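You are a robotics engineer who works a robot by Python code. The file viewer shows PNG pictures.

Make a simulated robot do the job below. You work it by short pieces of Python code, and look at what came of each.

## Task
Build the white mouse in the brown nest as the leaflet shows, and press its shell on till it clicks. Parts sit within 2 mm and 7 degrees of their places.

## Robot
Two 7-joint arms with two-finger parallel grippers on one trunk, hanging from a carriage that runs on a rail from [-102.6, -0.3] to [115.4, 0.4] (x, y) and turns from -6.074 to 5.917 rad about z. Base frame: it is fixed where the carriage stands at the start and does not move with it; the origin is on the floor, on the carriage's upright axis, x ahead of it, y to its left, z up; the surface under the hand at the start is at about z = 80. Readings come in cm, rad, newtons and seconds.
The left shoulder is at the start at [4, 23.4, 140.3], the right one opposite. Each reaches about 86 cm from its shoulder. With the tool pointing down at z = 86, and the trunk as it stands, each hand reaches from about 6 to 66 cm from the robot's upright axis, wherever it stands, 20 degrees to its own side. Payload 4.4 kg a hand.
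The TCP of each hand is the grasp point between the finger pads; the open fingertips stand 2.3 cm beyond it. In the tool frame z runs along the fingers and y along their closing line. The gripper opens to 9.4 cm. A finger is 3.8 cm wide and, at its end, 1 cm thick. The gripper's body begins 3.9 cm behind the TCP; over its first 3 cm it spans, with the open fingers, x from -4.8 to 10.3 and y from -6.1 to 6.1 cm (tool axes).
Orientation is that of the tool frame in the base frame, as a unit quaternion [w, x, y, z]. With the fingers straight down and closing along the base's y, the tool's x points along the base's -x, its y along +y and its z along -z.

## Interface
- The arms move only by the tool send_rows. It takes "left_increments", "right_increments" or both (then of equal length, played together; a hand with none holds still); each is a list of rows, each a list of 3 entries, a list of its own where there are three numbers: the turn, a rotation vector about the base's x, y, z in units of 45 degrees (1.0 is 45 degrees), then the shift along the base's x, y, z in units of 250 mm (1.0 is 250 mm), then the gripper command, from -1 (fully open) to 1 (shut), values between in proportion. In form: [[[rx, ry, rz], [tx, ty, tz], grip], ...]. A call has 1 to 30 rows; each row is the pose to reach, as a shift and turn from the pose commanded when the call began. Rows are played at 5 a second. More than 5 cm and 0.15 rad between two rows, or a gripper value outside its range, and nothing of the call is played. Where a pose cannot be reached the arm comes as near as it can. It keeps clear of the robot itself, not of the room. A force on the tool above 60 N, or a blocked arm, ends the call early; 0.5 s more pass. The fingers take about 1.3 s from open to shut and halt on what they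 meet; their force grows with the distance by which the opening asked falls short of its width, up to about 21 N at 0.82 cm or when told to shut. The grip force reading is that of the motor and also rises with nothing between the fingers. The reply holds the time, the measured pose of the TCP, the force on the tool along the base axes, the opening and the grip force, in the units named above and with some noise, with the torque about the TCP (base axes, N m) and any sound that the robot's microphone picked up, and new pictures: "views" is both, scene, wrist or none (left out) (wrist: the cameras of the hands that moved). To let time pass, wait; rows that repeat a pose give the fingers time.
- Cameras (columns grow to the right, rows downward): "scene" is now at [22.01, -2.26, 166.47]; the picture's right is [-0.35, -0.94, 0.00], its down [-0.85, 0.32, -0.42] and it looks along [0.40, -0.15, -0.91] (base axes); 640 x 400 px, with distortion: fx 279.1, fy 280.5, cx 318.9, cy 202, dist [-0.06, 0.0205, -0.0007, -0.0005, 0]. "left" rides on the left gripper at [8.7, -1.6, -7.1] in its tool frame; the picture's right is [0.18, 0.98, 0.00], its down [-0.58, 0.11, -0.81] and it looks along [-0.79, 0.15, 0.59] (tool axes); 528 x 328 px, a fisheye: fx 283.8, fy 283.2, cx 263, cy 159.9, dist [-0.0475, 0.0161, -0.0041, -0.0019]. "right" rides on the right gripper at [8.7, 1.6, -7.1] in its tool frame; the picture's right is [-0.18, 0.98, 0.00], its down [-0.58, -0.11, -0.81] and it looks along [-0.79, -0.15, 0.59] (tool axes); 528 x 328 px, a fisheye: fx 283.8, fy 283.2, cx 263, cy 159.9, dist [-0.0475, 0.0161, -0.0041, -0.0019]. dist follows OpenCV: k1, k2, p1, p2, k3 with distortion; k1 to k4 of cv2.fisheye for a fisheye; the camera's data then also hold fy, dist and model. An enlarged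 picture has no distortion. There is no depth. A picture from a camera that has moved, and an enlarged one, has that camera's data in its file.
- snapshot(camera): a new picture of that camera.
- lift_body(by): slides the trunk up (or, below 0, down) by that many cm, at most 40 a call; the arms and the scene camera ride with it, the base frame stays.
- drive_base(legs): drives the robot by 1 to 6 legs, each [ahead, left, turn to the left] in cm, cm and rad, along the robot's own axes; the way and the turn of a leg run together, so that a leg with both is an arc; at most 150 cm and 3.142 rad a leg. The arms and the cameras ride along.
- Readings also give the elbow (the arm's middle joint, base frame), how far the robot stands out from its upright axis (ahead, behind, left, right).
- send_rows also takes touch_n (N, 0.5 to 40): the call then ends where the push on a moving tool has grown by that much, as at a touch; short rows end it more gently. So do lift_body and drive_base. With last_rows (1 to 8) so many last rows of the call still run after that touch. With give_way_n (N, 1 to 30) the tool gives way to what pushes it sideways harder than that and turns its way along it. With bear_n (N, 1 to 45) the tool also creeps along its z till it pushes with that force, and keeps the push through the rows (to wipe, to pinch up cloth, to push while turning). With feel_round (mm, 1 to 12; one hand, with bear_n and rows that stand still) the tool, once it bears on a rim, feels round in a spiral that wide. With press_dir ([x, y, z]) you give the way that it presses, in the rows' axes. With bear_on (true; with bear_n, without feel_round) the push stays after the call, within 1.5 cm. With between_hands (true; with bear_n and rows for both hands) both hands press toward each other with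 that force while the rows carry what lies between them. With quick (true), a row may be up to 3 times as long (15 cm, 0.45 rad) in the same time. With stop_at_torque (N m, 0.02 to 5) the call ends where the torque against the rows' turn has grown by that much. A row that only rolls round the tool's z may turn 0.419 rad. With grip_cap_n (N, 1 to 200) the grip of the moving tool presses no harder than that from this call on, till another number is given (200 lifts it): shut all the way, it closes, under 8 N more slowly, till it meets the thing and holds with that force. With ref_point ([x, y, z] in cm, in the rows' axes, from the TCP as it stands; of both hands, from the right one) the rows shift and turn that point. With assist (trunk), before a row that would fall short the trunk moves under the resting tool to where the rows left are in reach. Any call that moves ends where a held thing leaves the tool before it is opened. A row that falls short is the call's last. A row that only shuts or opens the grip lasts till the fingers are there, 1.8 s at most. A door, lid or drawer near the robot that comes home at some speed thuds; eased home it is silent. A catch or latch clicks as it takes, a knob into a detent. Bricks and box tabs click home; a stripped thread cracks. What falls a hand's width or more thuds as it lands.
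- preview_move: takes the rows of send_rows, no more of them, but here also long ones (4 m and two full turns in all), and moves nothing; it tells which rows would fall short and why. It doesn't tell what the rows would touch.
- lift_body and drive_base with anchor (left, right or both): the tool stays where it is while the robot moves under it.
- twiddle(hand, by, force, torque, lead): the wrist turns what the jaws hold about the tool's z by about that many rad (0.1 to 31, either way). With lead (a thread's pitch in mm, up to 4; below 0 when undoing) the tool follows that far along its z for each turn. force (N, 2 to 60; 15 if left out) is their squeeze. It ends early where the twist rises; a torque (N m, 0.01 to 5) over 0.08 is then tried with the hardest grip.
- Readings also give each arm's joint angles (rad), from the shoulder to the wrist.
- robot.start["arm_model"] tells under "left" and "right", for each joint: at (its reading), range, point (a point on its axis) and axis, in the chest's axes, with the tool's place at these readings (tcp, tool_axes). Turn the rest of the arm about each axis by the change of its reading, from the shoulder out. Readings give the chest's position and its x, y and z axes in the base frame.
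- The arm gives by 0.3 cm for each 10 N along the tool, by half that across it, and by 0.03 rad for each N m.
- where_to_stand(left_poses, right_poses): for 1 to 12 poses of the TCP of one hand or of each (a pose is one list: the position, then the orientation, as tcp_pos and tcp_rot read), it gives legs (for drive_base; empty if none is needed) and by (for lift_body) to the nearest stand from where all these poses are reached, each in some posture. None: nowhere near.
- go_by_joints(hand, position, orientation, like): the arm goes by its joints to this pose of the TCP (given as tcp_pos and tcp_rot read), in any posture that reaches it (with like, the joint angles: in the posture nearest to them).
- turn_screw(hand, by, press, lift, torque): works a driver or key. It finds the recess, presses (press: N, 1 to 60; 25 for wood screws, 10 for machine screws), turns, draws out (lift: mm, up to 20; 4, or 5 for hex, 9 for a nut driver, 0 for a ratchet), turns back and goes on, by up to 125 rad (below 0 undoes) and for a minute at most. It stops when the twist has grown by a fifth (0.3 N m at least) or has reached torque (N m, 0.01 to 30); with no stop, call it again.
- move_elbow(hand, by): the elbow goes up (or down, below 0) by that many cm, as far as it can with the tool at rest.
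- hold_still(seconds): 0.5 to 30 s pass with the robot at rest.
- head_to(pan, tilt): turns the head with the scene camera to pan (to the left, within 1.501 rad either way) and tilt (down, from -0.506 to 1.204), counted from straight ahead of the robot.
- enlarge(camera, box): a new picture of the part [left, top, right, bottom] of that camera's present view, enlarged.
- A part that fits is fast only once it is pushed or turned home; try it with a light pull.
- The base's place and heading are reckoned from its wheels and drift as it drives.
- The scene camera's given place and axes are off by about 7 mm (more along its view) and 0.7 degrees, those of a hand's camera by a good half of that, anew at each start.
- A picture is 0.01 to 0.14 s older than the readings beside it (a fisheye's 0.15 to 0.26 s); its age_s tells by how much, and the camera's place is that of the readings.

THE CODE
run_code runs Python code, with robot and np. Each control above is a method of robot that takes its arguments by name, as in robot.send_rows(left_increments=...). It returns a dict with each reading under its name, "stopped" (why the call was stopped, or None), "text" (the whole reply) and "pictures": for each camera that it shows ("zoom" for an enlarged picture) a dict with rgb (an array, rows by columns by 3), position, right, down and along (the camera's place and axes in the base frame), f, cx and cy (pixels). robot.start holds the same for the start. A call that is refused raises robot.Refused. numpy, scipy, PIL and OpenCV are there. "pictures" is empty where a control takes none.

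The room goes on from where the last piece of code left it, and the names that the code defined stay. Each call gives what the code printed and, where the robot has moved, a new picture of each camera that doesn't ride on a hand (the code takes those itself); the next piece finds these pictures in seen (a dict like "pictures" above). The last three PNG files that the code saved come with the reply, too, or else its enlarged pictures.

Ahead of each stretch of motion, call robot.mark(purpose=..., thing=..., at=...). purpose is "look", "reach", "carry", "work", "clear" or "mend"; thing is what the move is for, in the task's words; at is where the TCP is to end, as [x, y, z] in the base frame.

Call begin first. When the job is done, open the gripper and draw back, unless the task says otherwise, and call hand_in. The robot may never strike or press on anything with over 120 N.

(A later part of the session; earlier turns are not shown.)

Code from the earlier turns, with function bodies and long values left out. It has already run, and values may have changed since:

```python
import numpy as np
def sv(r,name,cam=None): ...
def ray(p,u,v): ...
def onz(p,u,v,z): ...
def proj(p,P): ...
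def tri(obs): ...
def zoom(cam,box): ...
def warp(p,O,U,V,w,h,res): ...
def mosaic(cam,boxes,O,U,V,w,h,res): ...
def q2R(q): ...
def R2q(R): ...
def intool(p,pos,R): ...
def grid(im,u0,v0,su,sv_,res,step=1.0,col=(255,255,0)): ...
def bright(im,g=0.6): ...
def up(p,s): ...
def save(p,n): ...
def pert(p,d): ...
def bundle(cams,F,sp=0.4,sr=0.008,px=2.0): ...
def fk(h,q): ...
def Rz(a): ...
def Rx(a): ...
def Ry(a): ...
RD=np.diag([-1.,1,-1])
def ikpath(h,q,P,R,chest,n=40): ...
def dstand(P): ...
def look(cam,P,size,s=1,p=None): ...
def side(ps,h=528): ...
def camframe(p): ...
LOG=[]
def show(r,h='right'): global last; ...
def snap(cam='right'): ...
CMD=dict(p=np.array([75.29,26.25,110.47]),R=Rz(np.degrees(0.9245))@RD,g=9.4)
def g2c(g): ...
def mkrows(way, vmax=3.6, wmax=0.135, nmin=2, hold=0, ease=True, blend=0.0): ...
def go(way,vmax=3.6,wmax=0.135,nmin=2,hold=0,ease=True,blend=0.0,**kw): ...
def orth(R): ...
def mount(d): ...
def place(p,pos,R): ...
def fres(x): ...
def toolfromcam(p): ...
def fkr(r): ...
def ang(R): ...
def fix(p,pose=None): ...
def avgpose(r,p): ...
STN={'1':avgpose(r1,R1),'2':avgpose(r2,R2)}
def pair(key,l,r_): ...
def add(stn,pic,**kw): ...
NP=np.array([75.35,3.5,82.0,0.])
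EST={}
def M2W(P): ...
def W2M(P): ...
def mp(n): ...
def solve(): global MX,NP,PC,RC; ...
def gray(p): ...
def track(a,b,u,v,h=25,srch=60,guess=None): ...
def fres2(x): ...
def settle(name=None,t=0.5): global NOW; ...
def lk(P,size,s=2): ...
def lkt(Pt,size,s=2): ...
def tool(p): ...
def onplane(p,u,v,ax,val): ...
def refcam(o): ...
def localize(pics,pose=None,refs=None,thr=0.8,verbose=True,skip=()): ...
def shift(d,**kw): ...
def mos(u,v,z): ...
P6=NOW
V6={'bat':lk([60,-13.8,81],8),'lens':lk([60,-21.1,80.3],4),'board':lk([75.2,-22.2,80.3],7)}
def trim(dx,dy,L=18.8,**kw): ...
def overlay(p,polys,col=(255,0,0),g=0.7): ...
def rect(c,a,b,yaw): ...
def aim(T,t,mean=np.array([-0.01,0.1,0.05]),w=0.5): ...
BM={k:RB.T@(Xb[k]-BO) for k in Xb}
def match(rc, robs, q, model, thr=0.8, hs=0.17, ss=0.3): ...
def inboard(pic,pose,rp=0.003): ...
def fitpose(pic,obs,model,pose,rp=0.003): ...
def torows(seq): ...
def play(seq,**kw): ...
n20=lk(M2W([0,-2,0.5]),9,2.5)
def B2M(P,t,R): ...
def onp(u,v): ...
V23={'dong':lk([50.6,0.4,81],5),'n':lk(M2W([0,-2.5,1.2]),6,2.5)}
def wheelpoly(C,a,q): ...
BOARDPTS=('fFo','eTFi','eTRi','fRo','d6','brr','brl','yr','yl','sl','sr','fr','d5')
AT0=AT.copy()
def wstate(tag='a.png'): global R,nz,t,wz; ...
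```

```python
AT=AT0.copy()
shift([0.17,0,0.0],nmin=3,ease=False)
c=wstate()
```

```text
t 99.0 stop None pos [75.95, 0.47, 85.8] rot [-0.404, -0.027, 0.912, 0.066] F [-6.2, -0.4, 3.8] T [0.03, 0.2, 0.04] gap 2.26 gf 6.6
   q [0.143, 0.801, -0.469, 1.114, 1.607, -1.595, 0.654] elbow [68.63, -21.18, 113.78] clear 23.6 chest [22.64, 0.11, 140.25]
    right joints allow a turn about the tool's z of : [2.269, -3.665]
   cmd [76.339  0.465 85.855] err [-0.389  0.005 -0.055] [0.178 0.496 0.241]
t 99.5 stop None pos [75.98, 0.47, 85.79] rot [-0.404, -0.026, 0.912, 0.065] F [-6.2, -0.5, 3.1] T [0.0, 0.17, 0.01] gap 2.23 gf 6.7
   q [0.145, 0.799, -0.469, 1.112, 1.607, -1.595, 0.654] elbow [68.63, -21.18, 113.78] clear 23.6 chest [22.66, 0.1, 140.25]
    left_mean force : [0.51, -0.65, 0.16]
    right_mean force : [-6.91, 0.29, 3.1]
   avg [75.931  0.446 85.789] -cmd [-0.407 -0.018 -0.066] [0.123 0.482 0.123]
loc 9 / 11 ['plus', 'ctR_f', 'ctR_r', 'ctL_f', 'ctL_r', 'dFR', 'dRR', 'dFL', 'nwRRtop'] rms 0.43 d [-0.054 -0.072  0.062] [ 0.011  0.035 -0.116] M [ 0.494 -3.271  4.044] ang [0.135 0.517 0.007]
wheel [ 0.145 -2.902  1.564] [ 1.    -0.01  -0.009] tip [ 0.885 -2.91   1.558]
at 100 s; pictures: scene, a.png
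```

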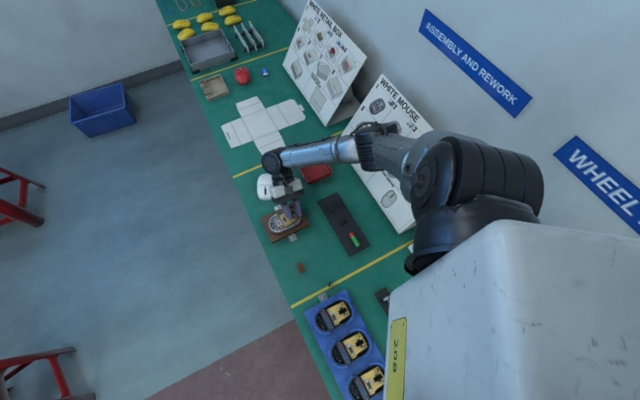

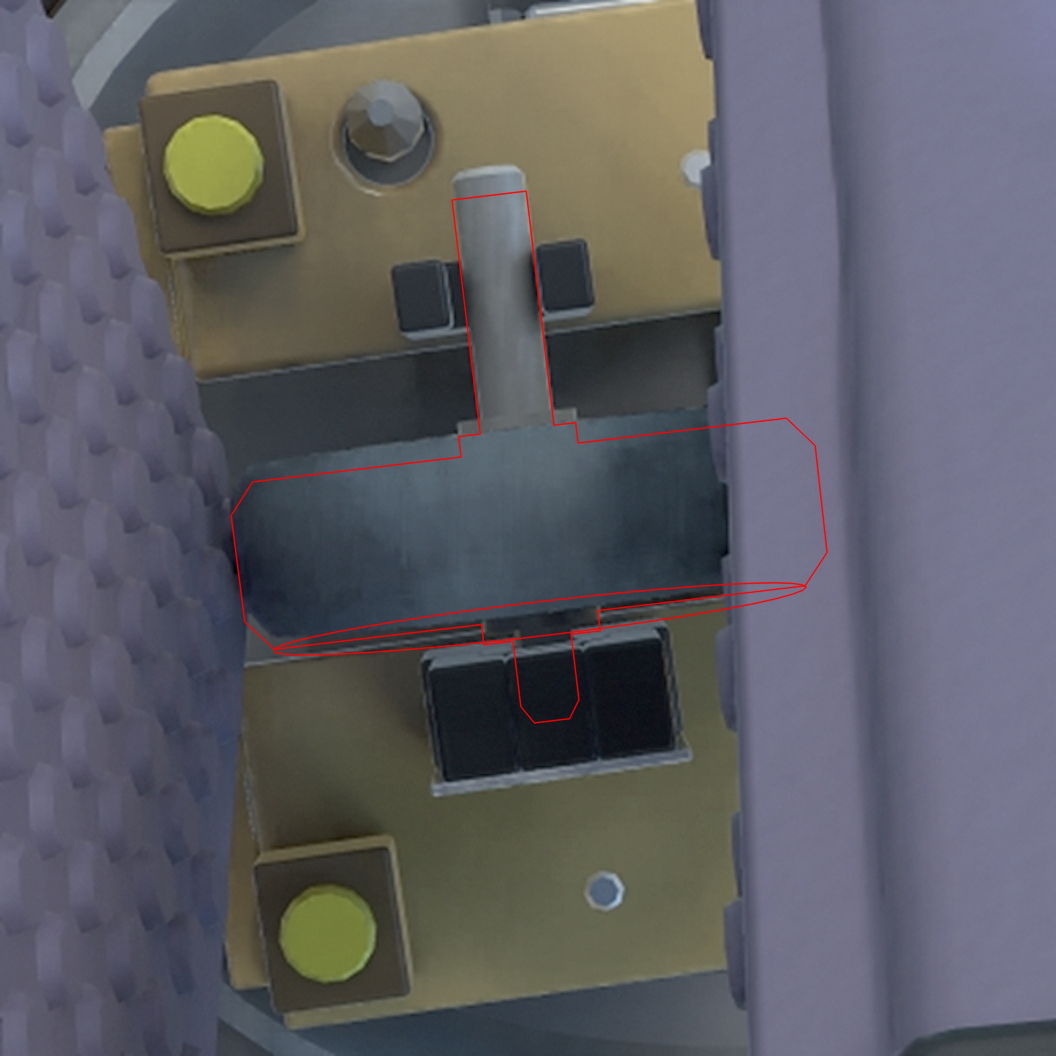

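```python
robot.mark(purpose='clear',thing='wheel',at=list(CMD['p']+[-0.35,0,3]))
shift([-0.35,0,0.02],nmin=2,ease=False)
go([(None,None,2.62)],nmin=1,hold=1)
shift([0,-0.42,3.0],vmax=1.0)
settle(); n27=lk(M2W([0,-1.0,0.5]),11,2.5); w27=lk(M2W([0,-2.9,1.5]),4); P27=localize([n27],refs=['26'],skip=BOARDPTS+('pinFR',))
q=fix(w27,P27); save(overlay(q,wheelpoly(M2W([0,-2.92,1.52]),Rz(NP[3])@[1,0,0],q)),'a.png'); save(n27,'b.png')
```

```text
t 100.2 stop None pos [75.97, 0.45, 85.98] rot [-0.4, -0.025, 0.914, 0.066] F [-1.4, 0.6, -0.4] T [0.02, 0.01, 0.0] gap 2.23 gf 6.3
   q [0.136, 0.805, -0.466, 1.129, 1.606, -1.587, 0.667] elbow [68.96, -21.18, 114.07] clear 23.7 chest [22.81, 0.14, 140.24]
    right joints allow a turn about the tool's z of : [2.269, -3.665]
   cmd [75.989  0.465 85.875] err [-0.019 -0.015  0.105] [ 0.082  0.    -0.004]
t 101.1 stop None pos [76.0, 0.44, 86.0] rot [-0.4, -0.025, 0.914, 0.066] F [0.5, 0.0, 0.3] T [-0.02, 0.02, 0.0] gap 2.65 gf 0.0
   q [0.136, 0.805, -0.466, 1.129, 1.606, -1.588, 0.667] elbow [68.96, -21.18, 114.07] clear 23.7 chest [22.81, 0.14, 140.25]
    left_mean force : [-0.09, 0.21, 0.1]
    right_mean force : [-0.46, -0.07, -0.19]
    right joints allow a turn about the tool's z of : [2.269, -3.665]
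   cmd [75.989  0.465 85.875] err [ 0.011 -0.025  0.125] [ 0.082  0.    -0.004]
t 102.6 stop None pos [75.88, 0.03, 88.92] rot [-0.4, -0.025, 0.914, 0.066] F [-0.1, -0.8, -0.1] T [-0.02, 0.0, 0.02] gap 2.65 gf 0.0
   q [0.089, 0.864, -0.431, 1.253, 1.644, -1.599, 0.737] elbow [69.18, -23.22, 115.08] clear 22.5 chest [22.82, 0.14, 140.25]
    right joints allow a turn about the tool's z of : [2.269, -3.665]
   cmd [75.989  0.045 88.875] err [-0.109 -0.015  0.045] [ 0.082  0.    -0.004]
t 103.1 stop None pos [75.89, 0.03, 88.91] rot [-0.4, -0.025, 0.914, 0.066] F [-1.4, 0.6, -0.1] T [0.01, 0.01, -0.02] gap 2.65 gf 0.2
   q [0.089, 0.864, -0.431, 1.251, 1.644, -1.6, 0.735] elbow [69.18, -23.22, 115.08] clear 22.5 chest [22.81, 0.14, 140.25]
    left_mean force : [-0.21, -0.16, -0.21]
    right_mean force : [0.12, -0.27, -0.36]
   avg [75.927 -0.011 88.815] -cmd [-0.062 -0.056 -0.059] [ 0.062  0.031 -0.028]
loc 10 / 11 ['plus', 'ctR_f', 'ctR_r', 'ctL_f', 'dFR', 'dRR', 'dFL', 'nwFRtop', 'nwRRtop', 'nwFRin'] rms 0.78 d [-0.033 -0.053  0.149] [ 0.023  0.058 -0.128] M [ 0.509 -3.709  7.158] ang [ 0.085  0.089 -0.156]
at 103 s; pictures: scene, a.png, b.png
```

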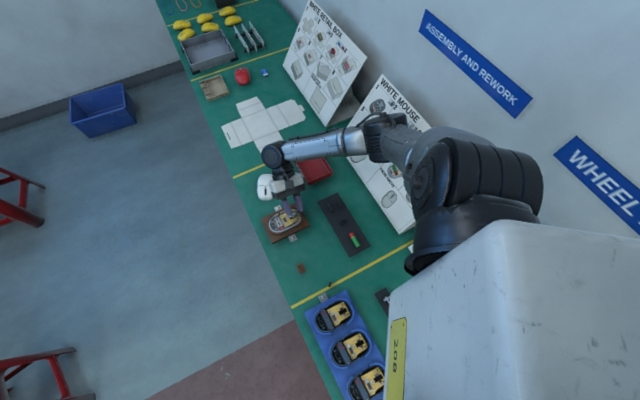

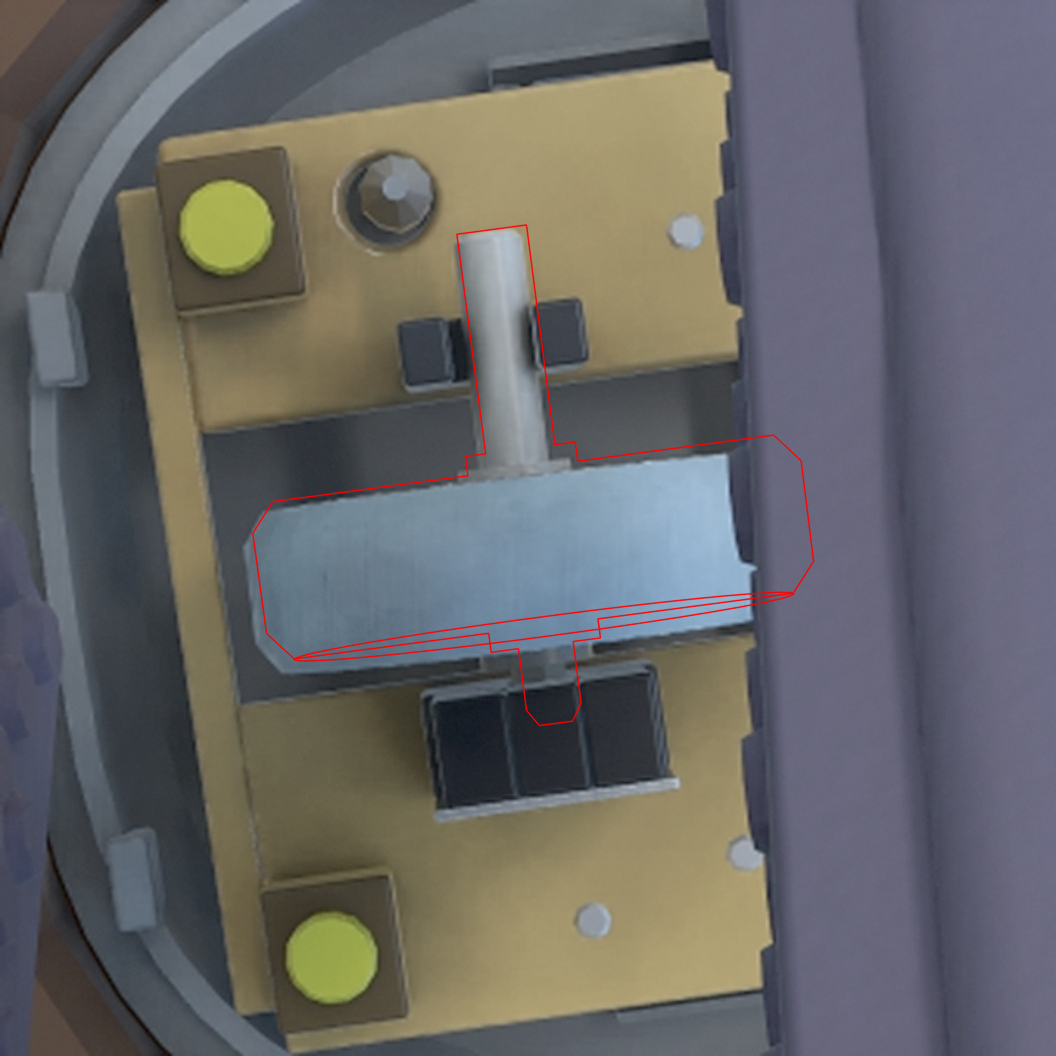

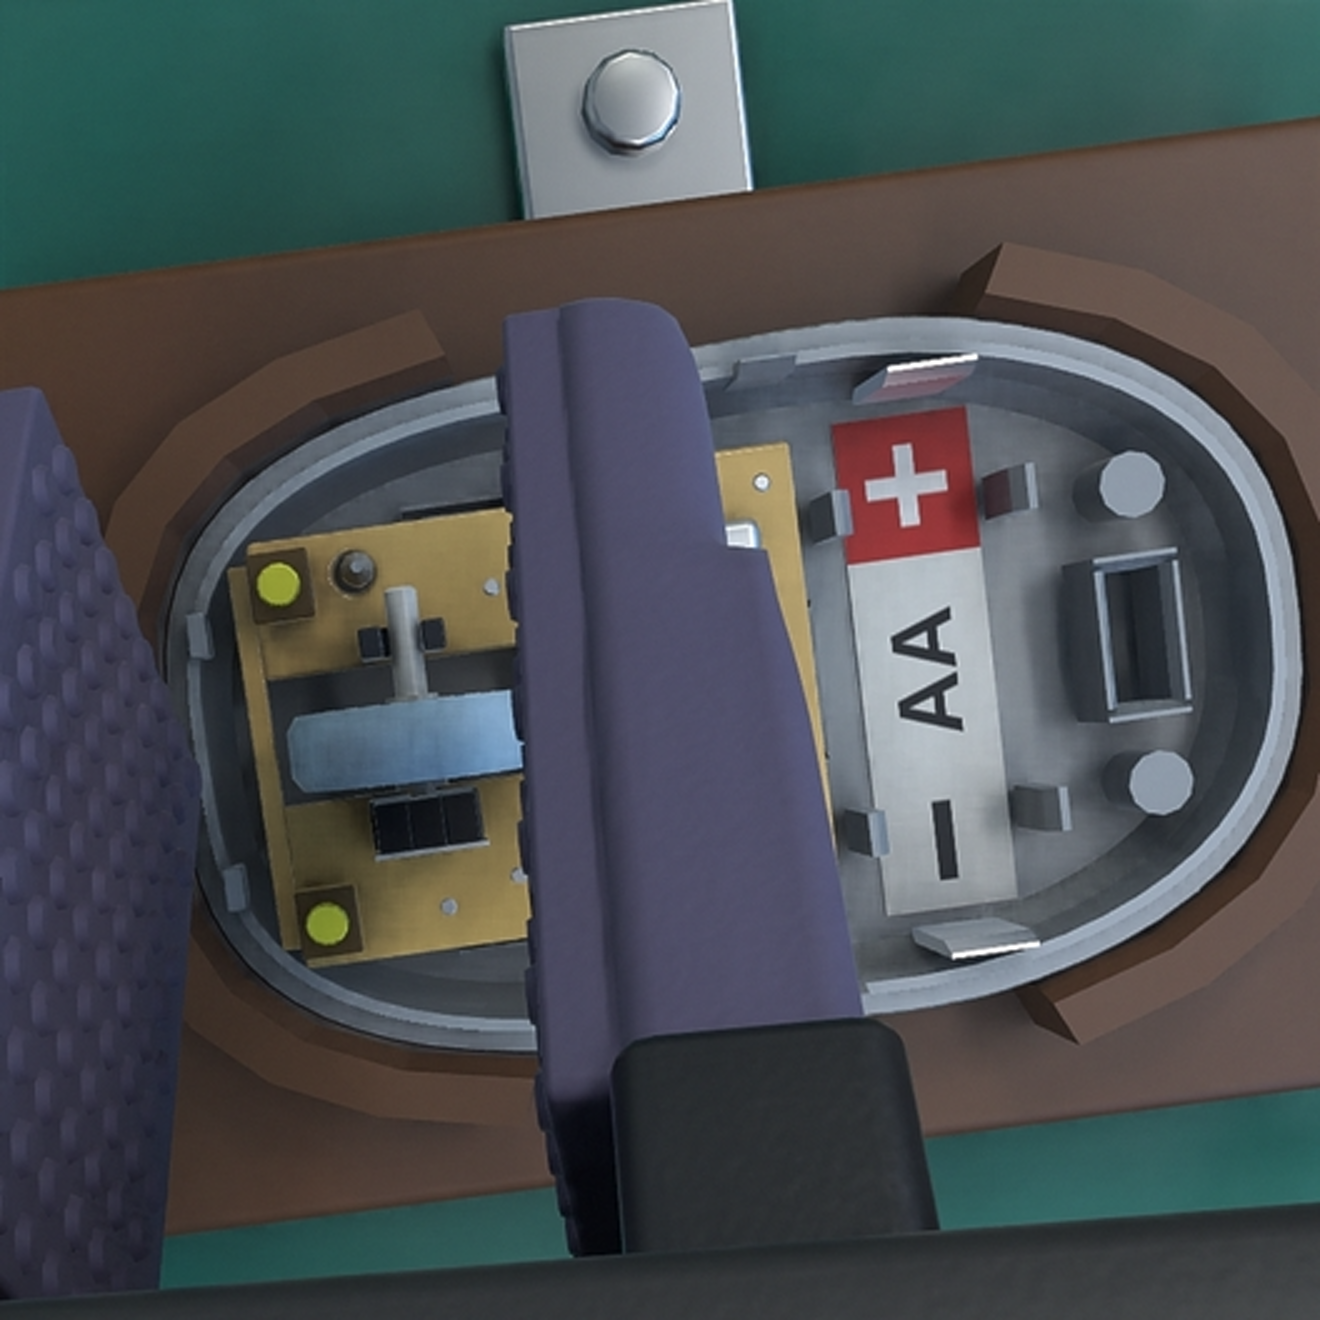

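```python
save(side([up(V6['dong'],.75),up(V23['dong'],.75)]),'a.png')
d6=fix(up(V6['dong'],.75),P6)
print([onz(d6,*uv,80.05) for uv in((979-792,331),(1125-792,300),(967-792,352))])
for z in (81.75,81.85,81.95): print(z,[onz(d6,*uv,z)[:2] for uv in((1058-792,490),(1240-792,455),(1222-792,490),(1042-792,522))])
```

```text
[array([51.098, -0.328, 80.05 ]), array([50.228,  0.435, 80.05 ]), array([51.348, -0.131, 80.05 ])]
81.75 [array([51.196, -0.223]), array([50.175,  0.653]), array([50.558,  1.071]), array([51.578,  0.151])]
81.85 [array([51.125, -0.407]), array([50.115,  0.46 ]), array([50.494,  0.874]), array([51.503, -0.037])]
81.95 [array([51.054, -0.591]), array([50.054,  0.267]), array([50.43 ,  0.676]), array([51.428, -0.225])]
at 103 s; pictures: a.png
```

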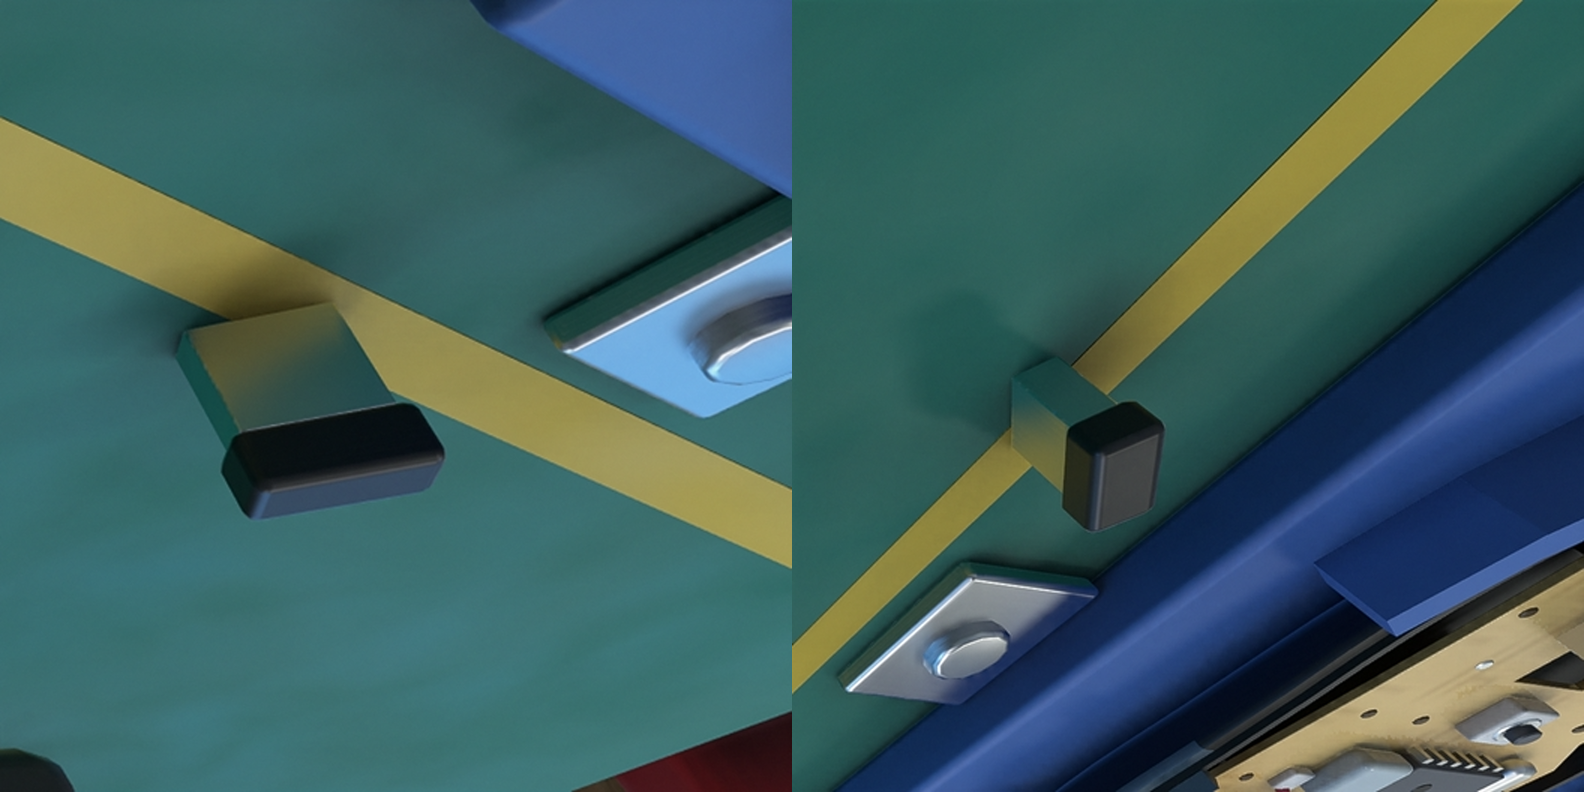

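```python
qa=fix(n27,P27); qb=fix(n20,EST['20'])
for z in (0.8,0.9,1.0,1.1,1.2): print(z,W2M(onz(qa,1273,620,NP[2]+z)),W2M(onz(qb,812,1237,NP[2]+z)))
CMD['p']=NOW[0].copy()+[0.03,0.03,0.06]
DC=np.array([50.8,0.22,81.85]); Rw=Rz(48.4)@RD; T=DC+Rw@[-0.3,0,0]; T[2]=86.0
robot.mark(purpose='reach',thing='receiver',at=[T[0],T[1],83.7])
go([([T[0]+2,T[1],88.8],Rw,2.4),(T,None,None)],blend=1.0)
p=settle(); P28=NOW; save(p,'a.png'); d28=lk(DC-[0,0,0.8],4)
def dpoly(C,yaw): return [rect(C,1.4,.6,yaw),rect(C-[0,0,.6],1.4,.6,yaw),rect(C-[0,0,1.8],1.2,.45,yaw)]
save(overlay(fix(d28,P28),dpoly(DC,-41.5)),'b.png')
```

```text
0.8 [0.01  5.128 0.8  ] [0.202 5.173 0.8  ]
0.9 [0.008 5.079 0.9  ] [0.18  5.023 0.9  ]
1.0 [0.006 5.03  1.   ] [0.158 4.873 1.   ]
1.1 [0.004 4.982 1.1  ] [0.136 4.723 1.1  ]
1.2 [0.002 4.933 1.2  ] [0.114 4.572 1.2  ]
t 106.1 stop None pos [50.87, 0.5, 86.11] rot [-0.001, -0.411, 0.912, -0.001] F [-1.1, 0.2, -0.5] T [-0.01, 0.01, -0.01] gap 2.33 gf 0.1
   q [-0.223, 0.773, -0.857, 2.105, 0.288, -1.358, 1.077] elbow [60.58, -28.81, 112.0] clear 16.1 chest [22.74, 0.09, 140.3]
    right joints allow a turn about the tool's z of : [2.967, -5.236]
   cmd [50.999  0.444 86.   ] err [-0.129  0.056  0.11 ] [-0.151  0.058  0.118]
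t 106.6 stop None pos [50.9, 0.47, 86.1] rot [-0.001, -0.411, 0.912, -0.001] F [-0.4, 0.1, -0.2] T [0.01, 0.0, -0.03] gap 2.33 gf 0.1
   q [-0.223, 0.775, -0.857, 2.105, 0.29, -1.358, 1.077] elbow [61.17, -29.07, 111.94] clear 15.9 chest [22.74, 0.09, 140.3]
    left_mean force : [0.27, -0.24, 0.51]
    right_mean force : [-0.01, 0.31, -0.01]
   avg [50.948  0.461 86.085] -cmd [-0.051  0.016  0.085] [-0.151 -0.009  0.107]
at 107 s; pictures: scene, a.png, b.png
```

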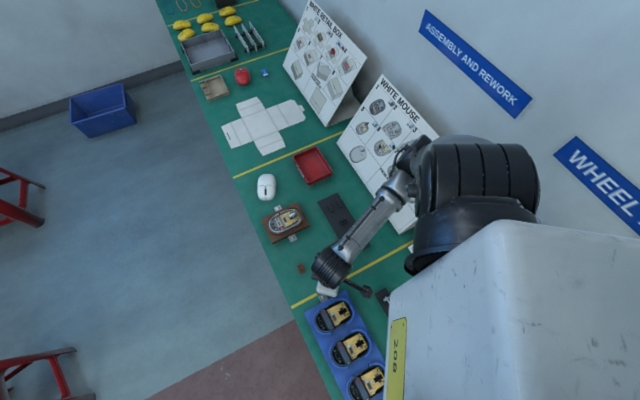

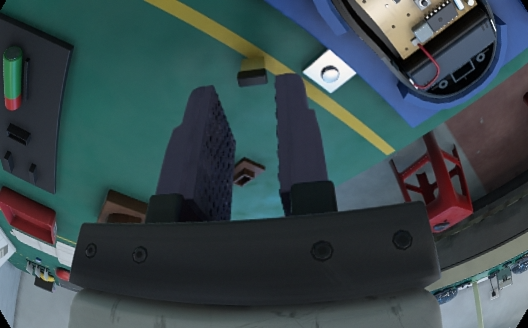

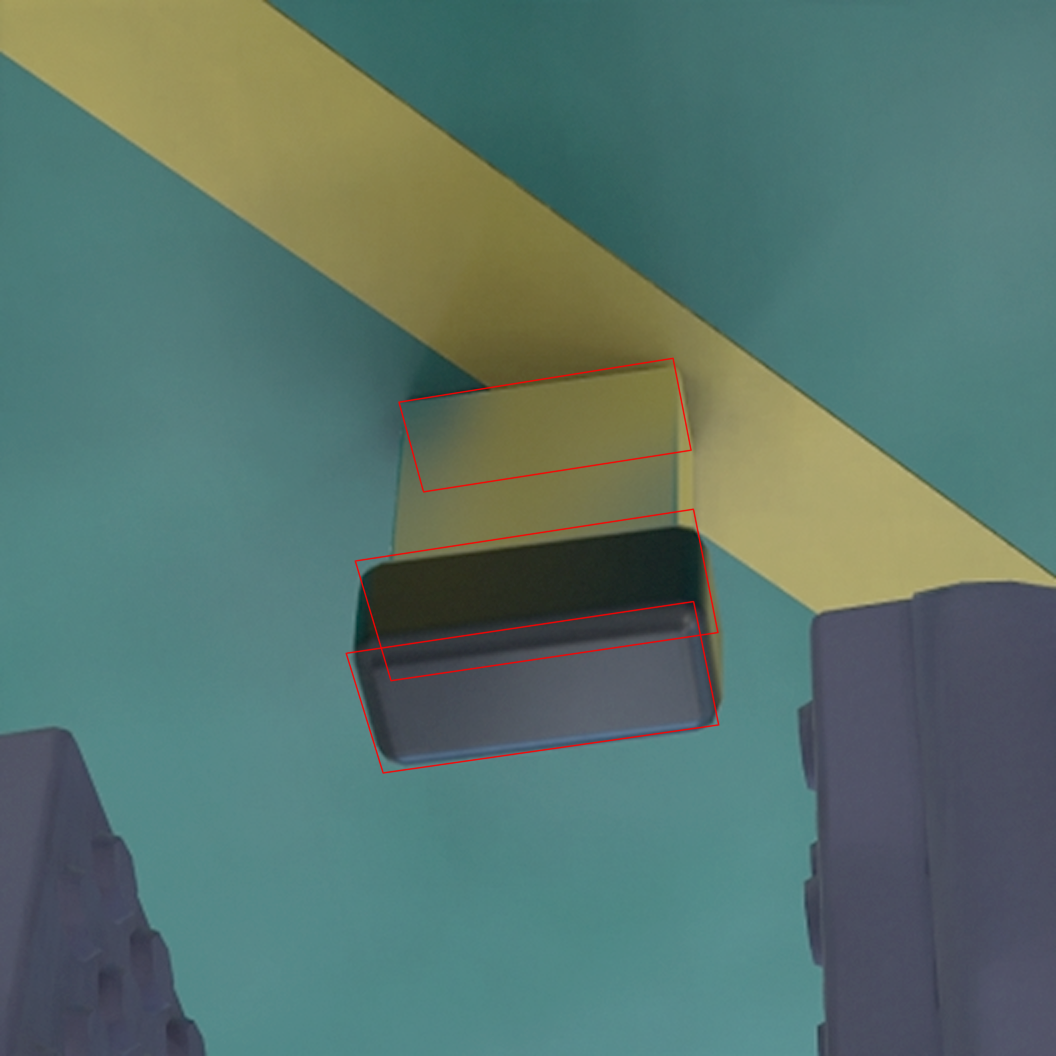

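```python
q=fix(d28,P28); a_,b_=onz(q,406,400,80.05),onz(q,677,361,80.05); yw=np.degrees(np.arctan2(*(a_-b_)[1::-1])); print(a_,b_,yw)
DC=(a_+b_)/2+Rz(yw)@[0,0.225,1.8]; print(DC)
CMD['p']=P28[0].copy()
Rw=Rz(90+yw-0.1)@RD; T=DC+Rw@[-0.3,0,0]; T[2]=83.66
go([(T,Rw,None)],vmax=1.5)
go([(None,None,0)],nmin=1,grip_cap_n=7.5)
settle(); P29=NOW; d29=lkt([0.3,0,2.7],4); save(overlay(fix(d29,P29),dpoly(DC,yw)),'a.png')
DT=P29[1].T@(DC-[0,0,1.8]-P29[0]); print(DT)
if 1.25<last['right_finger_gap']<1.5:
    RN=Rz(90+NP[3])@RD; T=M2W([0.02,3.905-0.08,1.5])-RN@[DT[0],0,DT[2]]
    robot.mark(purpose='carry',thing='receiver',at=list(T-[0,0,1.45]))
    go([([CMD['p'][0],CMD['p'][1],88.6],None,None),([T[0],T[1],88.6],RN,None),(T,None,None)],vmax=3.0,blend=0.6)
    settle(); n30=lk(M2W([0,0.5,0.8]),11,2.5); d30=lkt([0.3,0,2.7],4); save(n30,'b.png'); save(d30,'c.png')
```

```text
[51.074 -0.325 80.05 ] [50.201  0.473 80.05 ] -42.475815909858554
[50.789  0.24  81.85 ]
t 107.8 stop None pos [50.98, 0.38, 83.63] rot [0.0, -0.403, 0.915, -0.002] F [-0.6, 0.5, -0.9] T [-0.03, 0.01, 0.0] gap 2.33 gf 0.1
   q [-0.225, 0.745, -0.86, 2.023, 0.276, -1.302, 1.072] elbow [60.28, -28.59, 111.49] clear 16.0 chest [22.73, 0.09, 140.3]
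    right joints allow a turn about the tool's z of : [2.967, -5.236]
   cmd [50.992  0.461 83.66 ] err [-0.012 -0.081 -0.03 ] [-0.21  -0.092  0.117]
t 109.2 stop None pos [51.03, 0.36, 83.61] rot [0.0, -0.402, 0.916, -0.002] F [0.5, -0.2, 0.4] T [0.01, 0.0, 0.02] gap 1.41 gf 6.1
   q [-0.225, 0.745, -0.859, 2.021, 0.276, -1.302, 1.072] elbow [60.28, -28.59, 111.49] clear 16.0 chest [22.74, 0.09, 140.3]
    left_mean force : [0.0, -0.03, -0.04]
    right_mean force : [-0.02, 0.19, 0.04]
    right joints allow a turn about the tool's z of : [2.967, -5.236]
   cmd [50.992  0.461 83.66 ] err [ 0.038 -0.101 -0.05 ] [-0.21  -0.092 -0.034]
t 109.7 stop None pos [51.03, 0.35, 83.61] rot [0.0, -0.403, 0.915, -0.001] F [-1.2, -0.1, 0.4] T [-0.03, 0.01, 0.01] gap 1.41 gf 6.1
   q [-0.225, 0.745, -0.859, 2.021, 0.276, -1.302, 1.072] elbow [60.28, -28.59, 111.49] clear 16.0 chest [22.74, 0.09, 140.3]
    left_mean force : [0.11, 0.29, -0.07]
    right_mean force : [-0.01, 0.65, 0.14]
   avg [51.029  0.42  83.601] -cmd [ 0.036 -0.04  -0.059] [-0.213 -0.096  0.034]
[0.289 0.068 3.551]
t 112.8 stop None pos [75.33, 7.88, 86.73] rot [0.0, 0.708, -0.706, 0.0] F [-0.4, -0.4, -0.9] T [0.03, -0.02, 0.0] gap 1.41 gf 6.5
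   q [0.255, 0.923, -0.862, 1.648, 0.846, -1.187, -0.058] elbow [71.58, -21.45, 117.05] clear 25.0 chest [22.74, 0.09, 140.3]
    right joints allow a turn about the tool's z of : [4.189, -3.142]
   cmd [75.381  7.758 86.858] err [-0.051  0.122 -0.128] [ 0.     0.    -0.009]
t 113.3 stop None pos [75.32, 7.85, 86.72] rot [0.0, 0.708, -0.706, 0.0] F [0.7, 0.3, -0.6] T [0.01, 0.0, -0.01] gap 1.41 gf 6.1
   q [0.255, 0.923, -0.862, 1.648, 0.845, -1.187, -0.056] elbow [71.58, -21.45, 117.05] clear 25.0 chest [22.74, 0.09, 140.3]
    left_mean force : [0.12, 0.16, 0.16]
    right_mean force : [0.09, -0.26, -0.16]
   avg [75.389  7.759 86.795] -cmd [ 0.008  0.001 -0.064] [-0.059 -0.035  0.018]
at 113 s; pictures: scene, a.png, b.png, c.png
```

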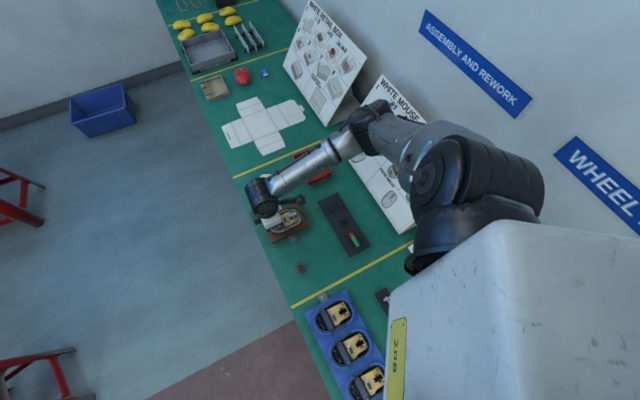

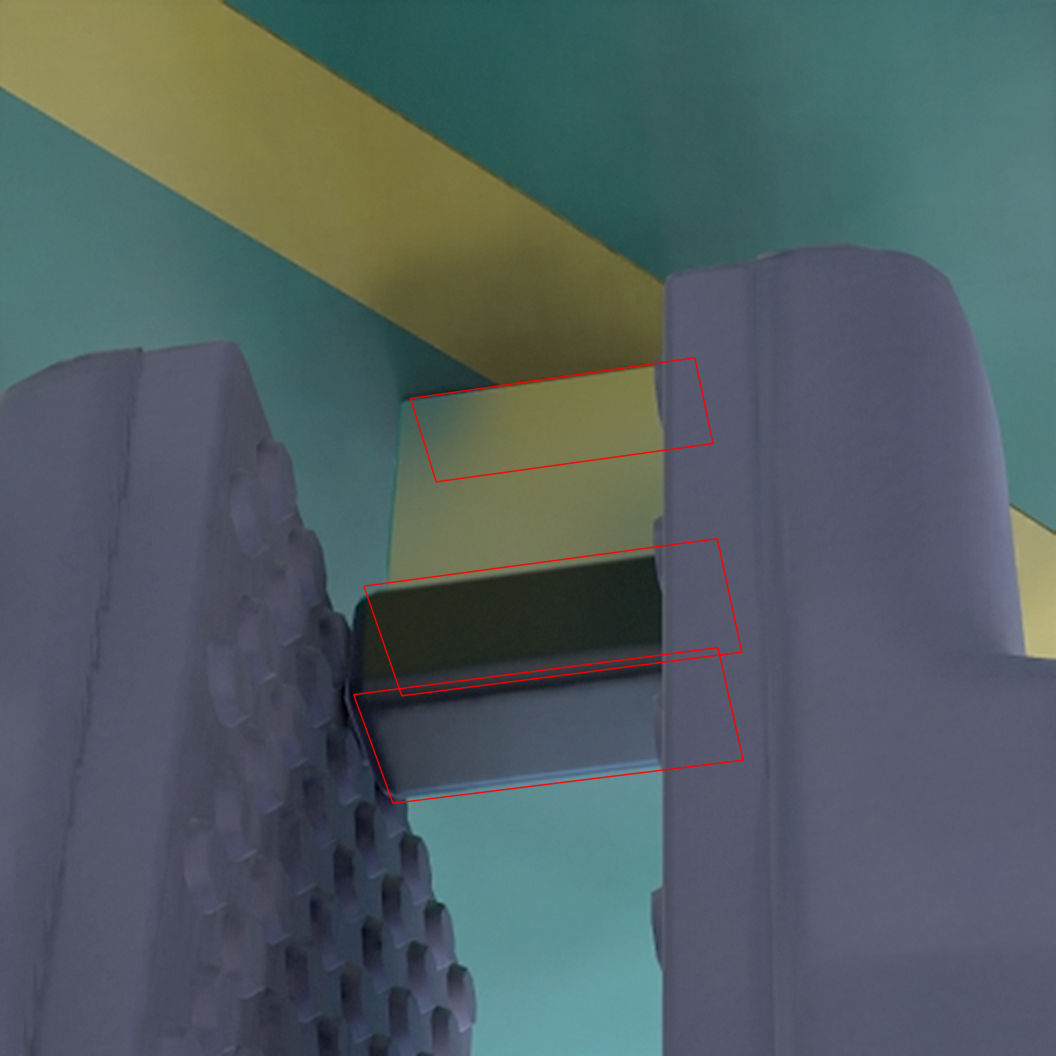

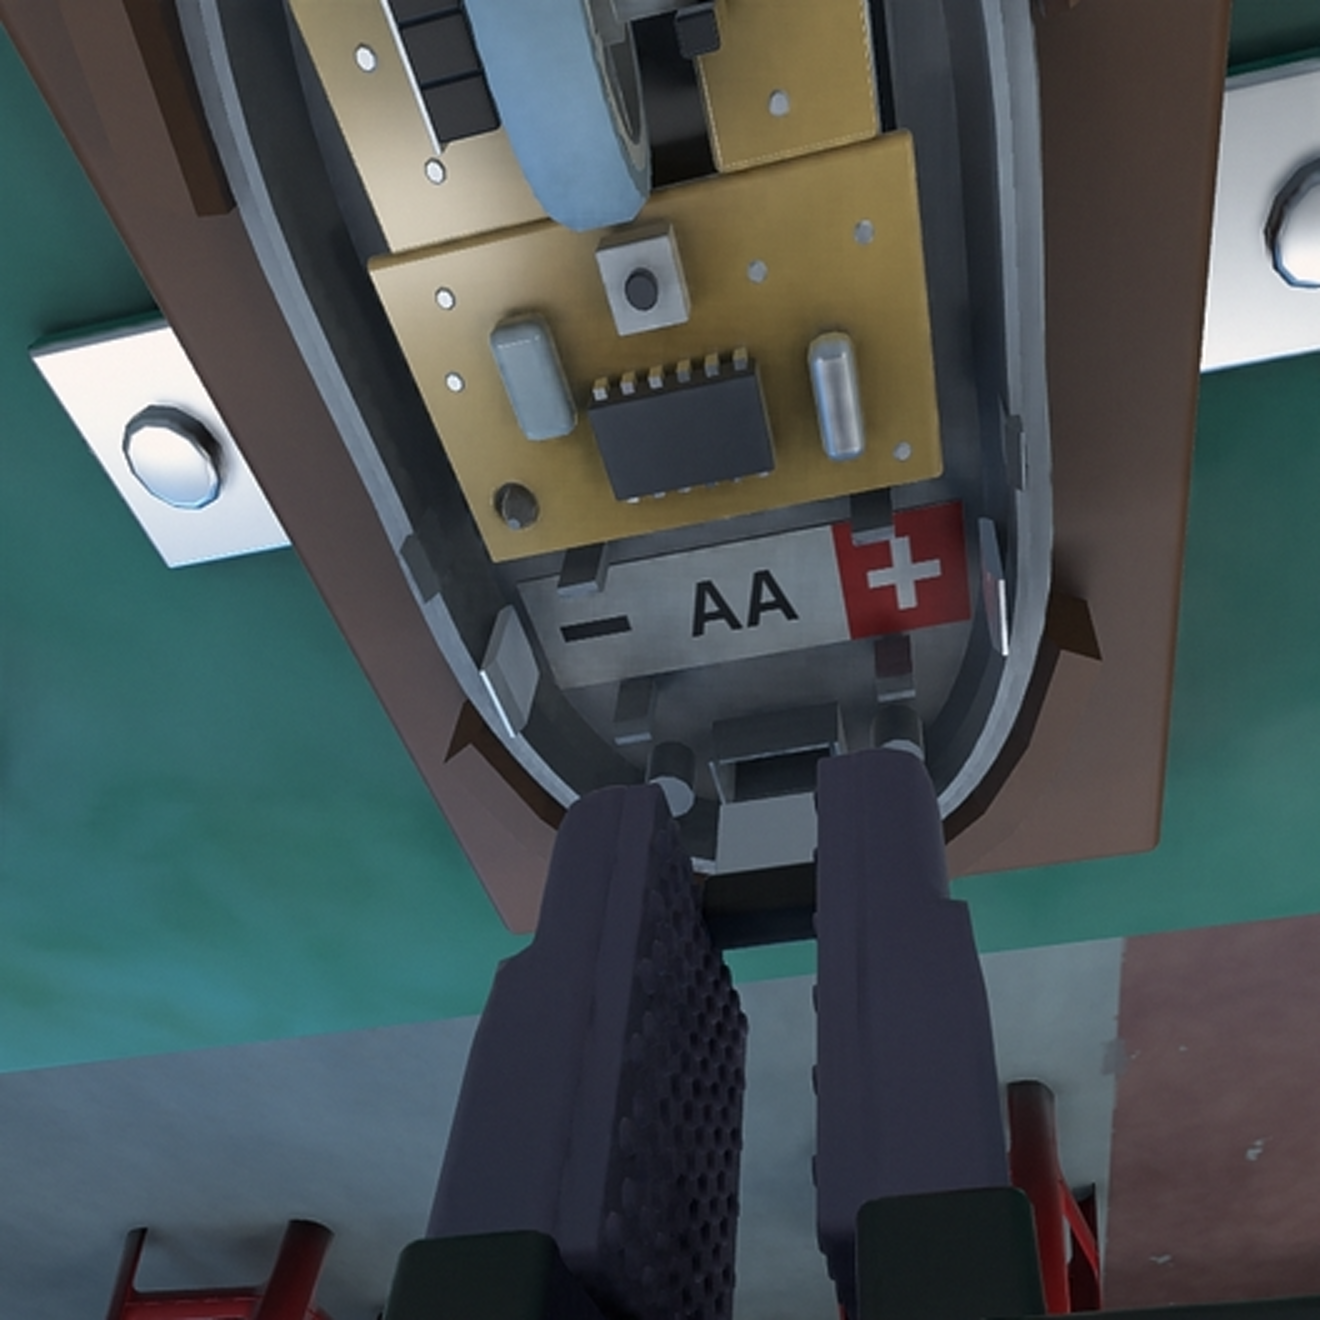

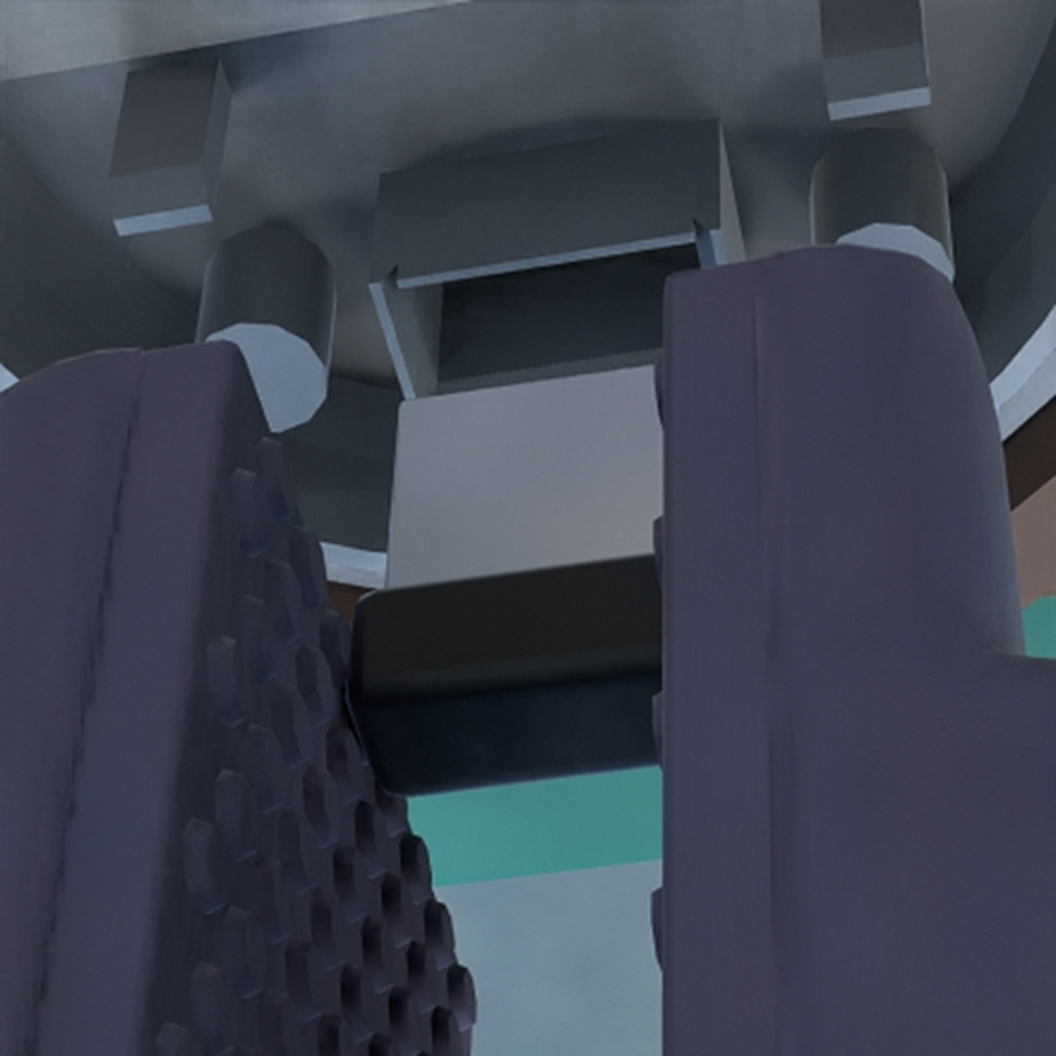

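```python
P30=NOW
ob=dict(plus=(904,573),ctR_f=(1001,581),ctR_r=(1005,654),ctL_f=(481,671),ctL_r=(513,736),dFL=(709,765),dFR=(836,741),pinRL=(513,520),tabL_f=(399,549),tabL_r=(424,602))
MW={k:M2W(mp(k)) for k in list(ob)+['nwFLtop','nwRRtop']}
t,R=fitpose(n30,ob,MW,P30,rp=0.002); q=fix(n30,(t,R)); print(proj(q,[MW['nwFLtop'],MW['nwRRtop']]))
g=tool(d30); e=onplane(g,400,402,2,3.56); f_=onplane(g,652,365,2,3.56); print(e,f_); DT=np.array([(e[0]+f_[0])/2-0.225,0.01,3.56]); print('plug',W2M(t+R@DT))
obb=dict(ml=(367,267),mr=(912,133),rl=(492,562),d1=(445,298),d2=(455,382),d4=(757,270),d3=(779,102),cb=(640,292),cFL=(596,254),cFR=(673,235),cRR=(689,320),cRL=(616,335),chFL=(588,410),chRL=(616,501),eTRi=(500,127),fRo=(720,48),fRi=(683,57))
O=M2W([0,-1.68,0.75]); Rm=Rz(NP[3]); TB=fitpose(n30,obb,BM,(Rm.T@(t-O),Rm.T@R),rp=0.1)
for P in([0,0,0],[-1.6,-1.62,0],[1.78,2.03,0],[1.6,-1.62,0],[-1.78,2.03,0]): print(B2M(P,t,R))
STN['30']=P30; EST['30']=(t,R); add('30',n30,**ob)
```

```text
fit 10 / 10 rms 0.84 [-0.001  0.011  0.034] [-0.023  0.064 -0.138]
[[ 196.455  216.677]
 [1103.273  659.96 ]]
[ 0.496 -0.58   3.56 ] [0.499 0.488 3.56 ]
plug [0.015 3.849 1.463]
fit 16 / 17 rms 0.92 [-0.005 -0.057  0.112] [ 0.796  0.43  -0.047]
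[ 0.042 -1.683  0.718]
[-1.557 -3.304  0.729]
[1.821 0.348 0.703]
[ 1.643 -3.301  0.753]
[-1.739  0.345  0.677]
at 113 s; pictures: none, as the robot has not moved
```

```python
d=M2W([0,3.905,0.12])-(t+R@DT)
go([(CMD['p']+[d[0],d[1],-0.4],None,None),(CMD['p']+d,None,None)],vmax=0.25)
settle(); n31=lk(M2W([0,2.0,0.8]),8,2.5); d31=lkt([0.3,0,2.7],4); save(bright(d31['rgb']),'a.png')
t,R=localize([n31],refs=['30']); print('plug',W2M(t+R@DT))
```

```text
t 115.1 stop None pos [75.4, 7.87, 85.56] rot [0.001, 0.708, -0.706, 0.0] F [0.3, -0.3, -0.7] T [-0.02, -0.02, 0.0] gap 1.41 gf 6.2
   q [0.253, 0.901, -0.869, 1.606, 0.834, -1.164, -0.072] elbow [71.22, -20.74, 116.32] clear 25.2 chest [22.74, 0.09, 140.3]
    right joints allow a turn about the tool's z of : [4.189, -3.142]
   cmd [75.367  7.813 85.516] err [0.033 0.057 0.044] [-0.081  0.081 -0.009]
t 115.6 stop None pos [75.4, 7.87, 85.57] rot [0.001, 0.708, -0.706, 0.0] F [0.0, -0.3, 0.0] T [0.0, -0.01, 0.01] gap 1.41 gf 5.9
   q [0.253, 0.901, -0.869, 1.606, 0.834, -1.164, -0.072] elbow [71.22, -20.74, 116.32] clear 25.2 chest [22.74, 0.09, 140.3]
    left_mean force : [-0.24, -0.41, -0.13]
    right_mean force : [-0.1, 0.25, -0.02]
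   avg [75.414  7.8   85.532] -cmd [ 0.047 -0.014  0.016] [-0.089 -0.007  0.038]
loc 8 / 8 ['plus', 'ctR_f', 'ctR_r', 'ctL_f', 'ctL_r', 'pinRL', 'tabL_f', 'tabL_r'] rms 0.50 d [-0.059 -0.014 -0.05 ] [-0.039 -0.011  0.045] M [-0.007  4.142  3.675] ang [-0.128 -0.018  0.083]
plug [-0.015  3.861  0.116]
at 116 s; pictures: scene, a.png
```

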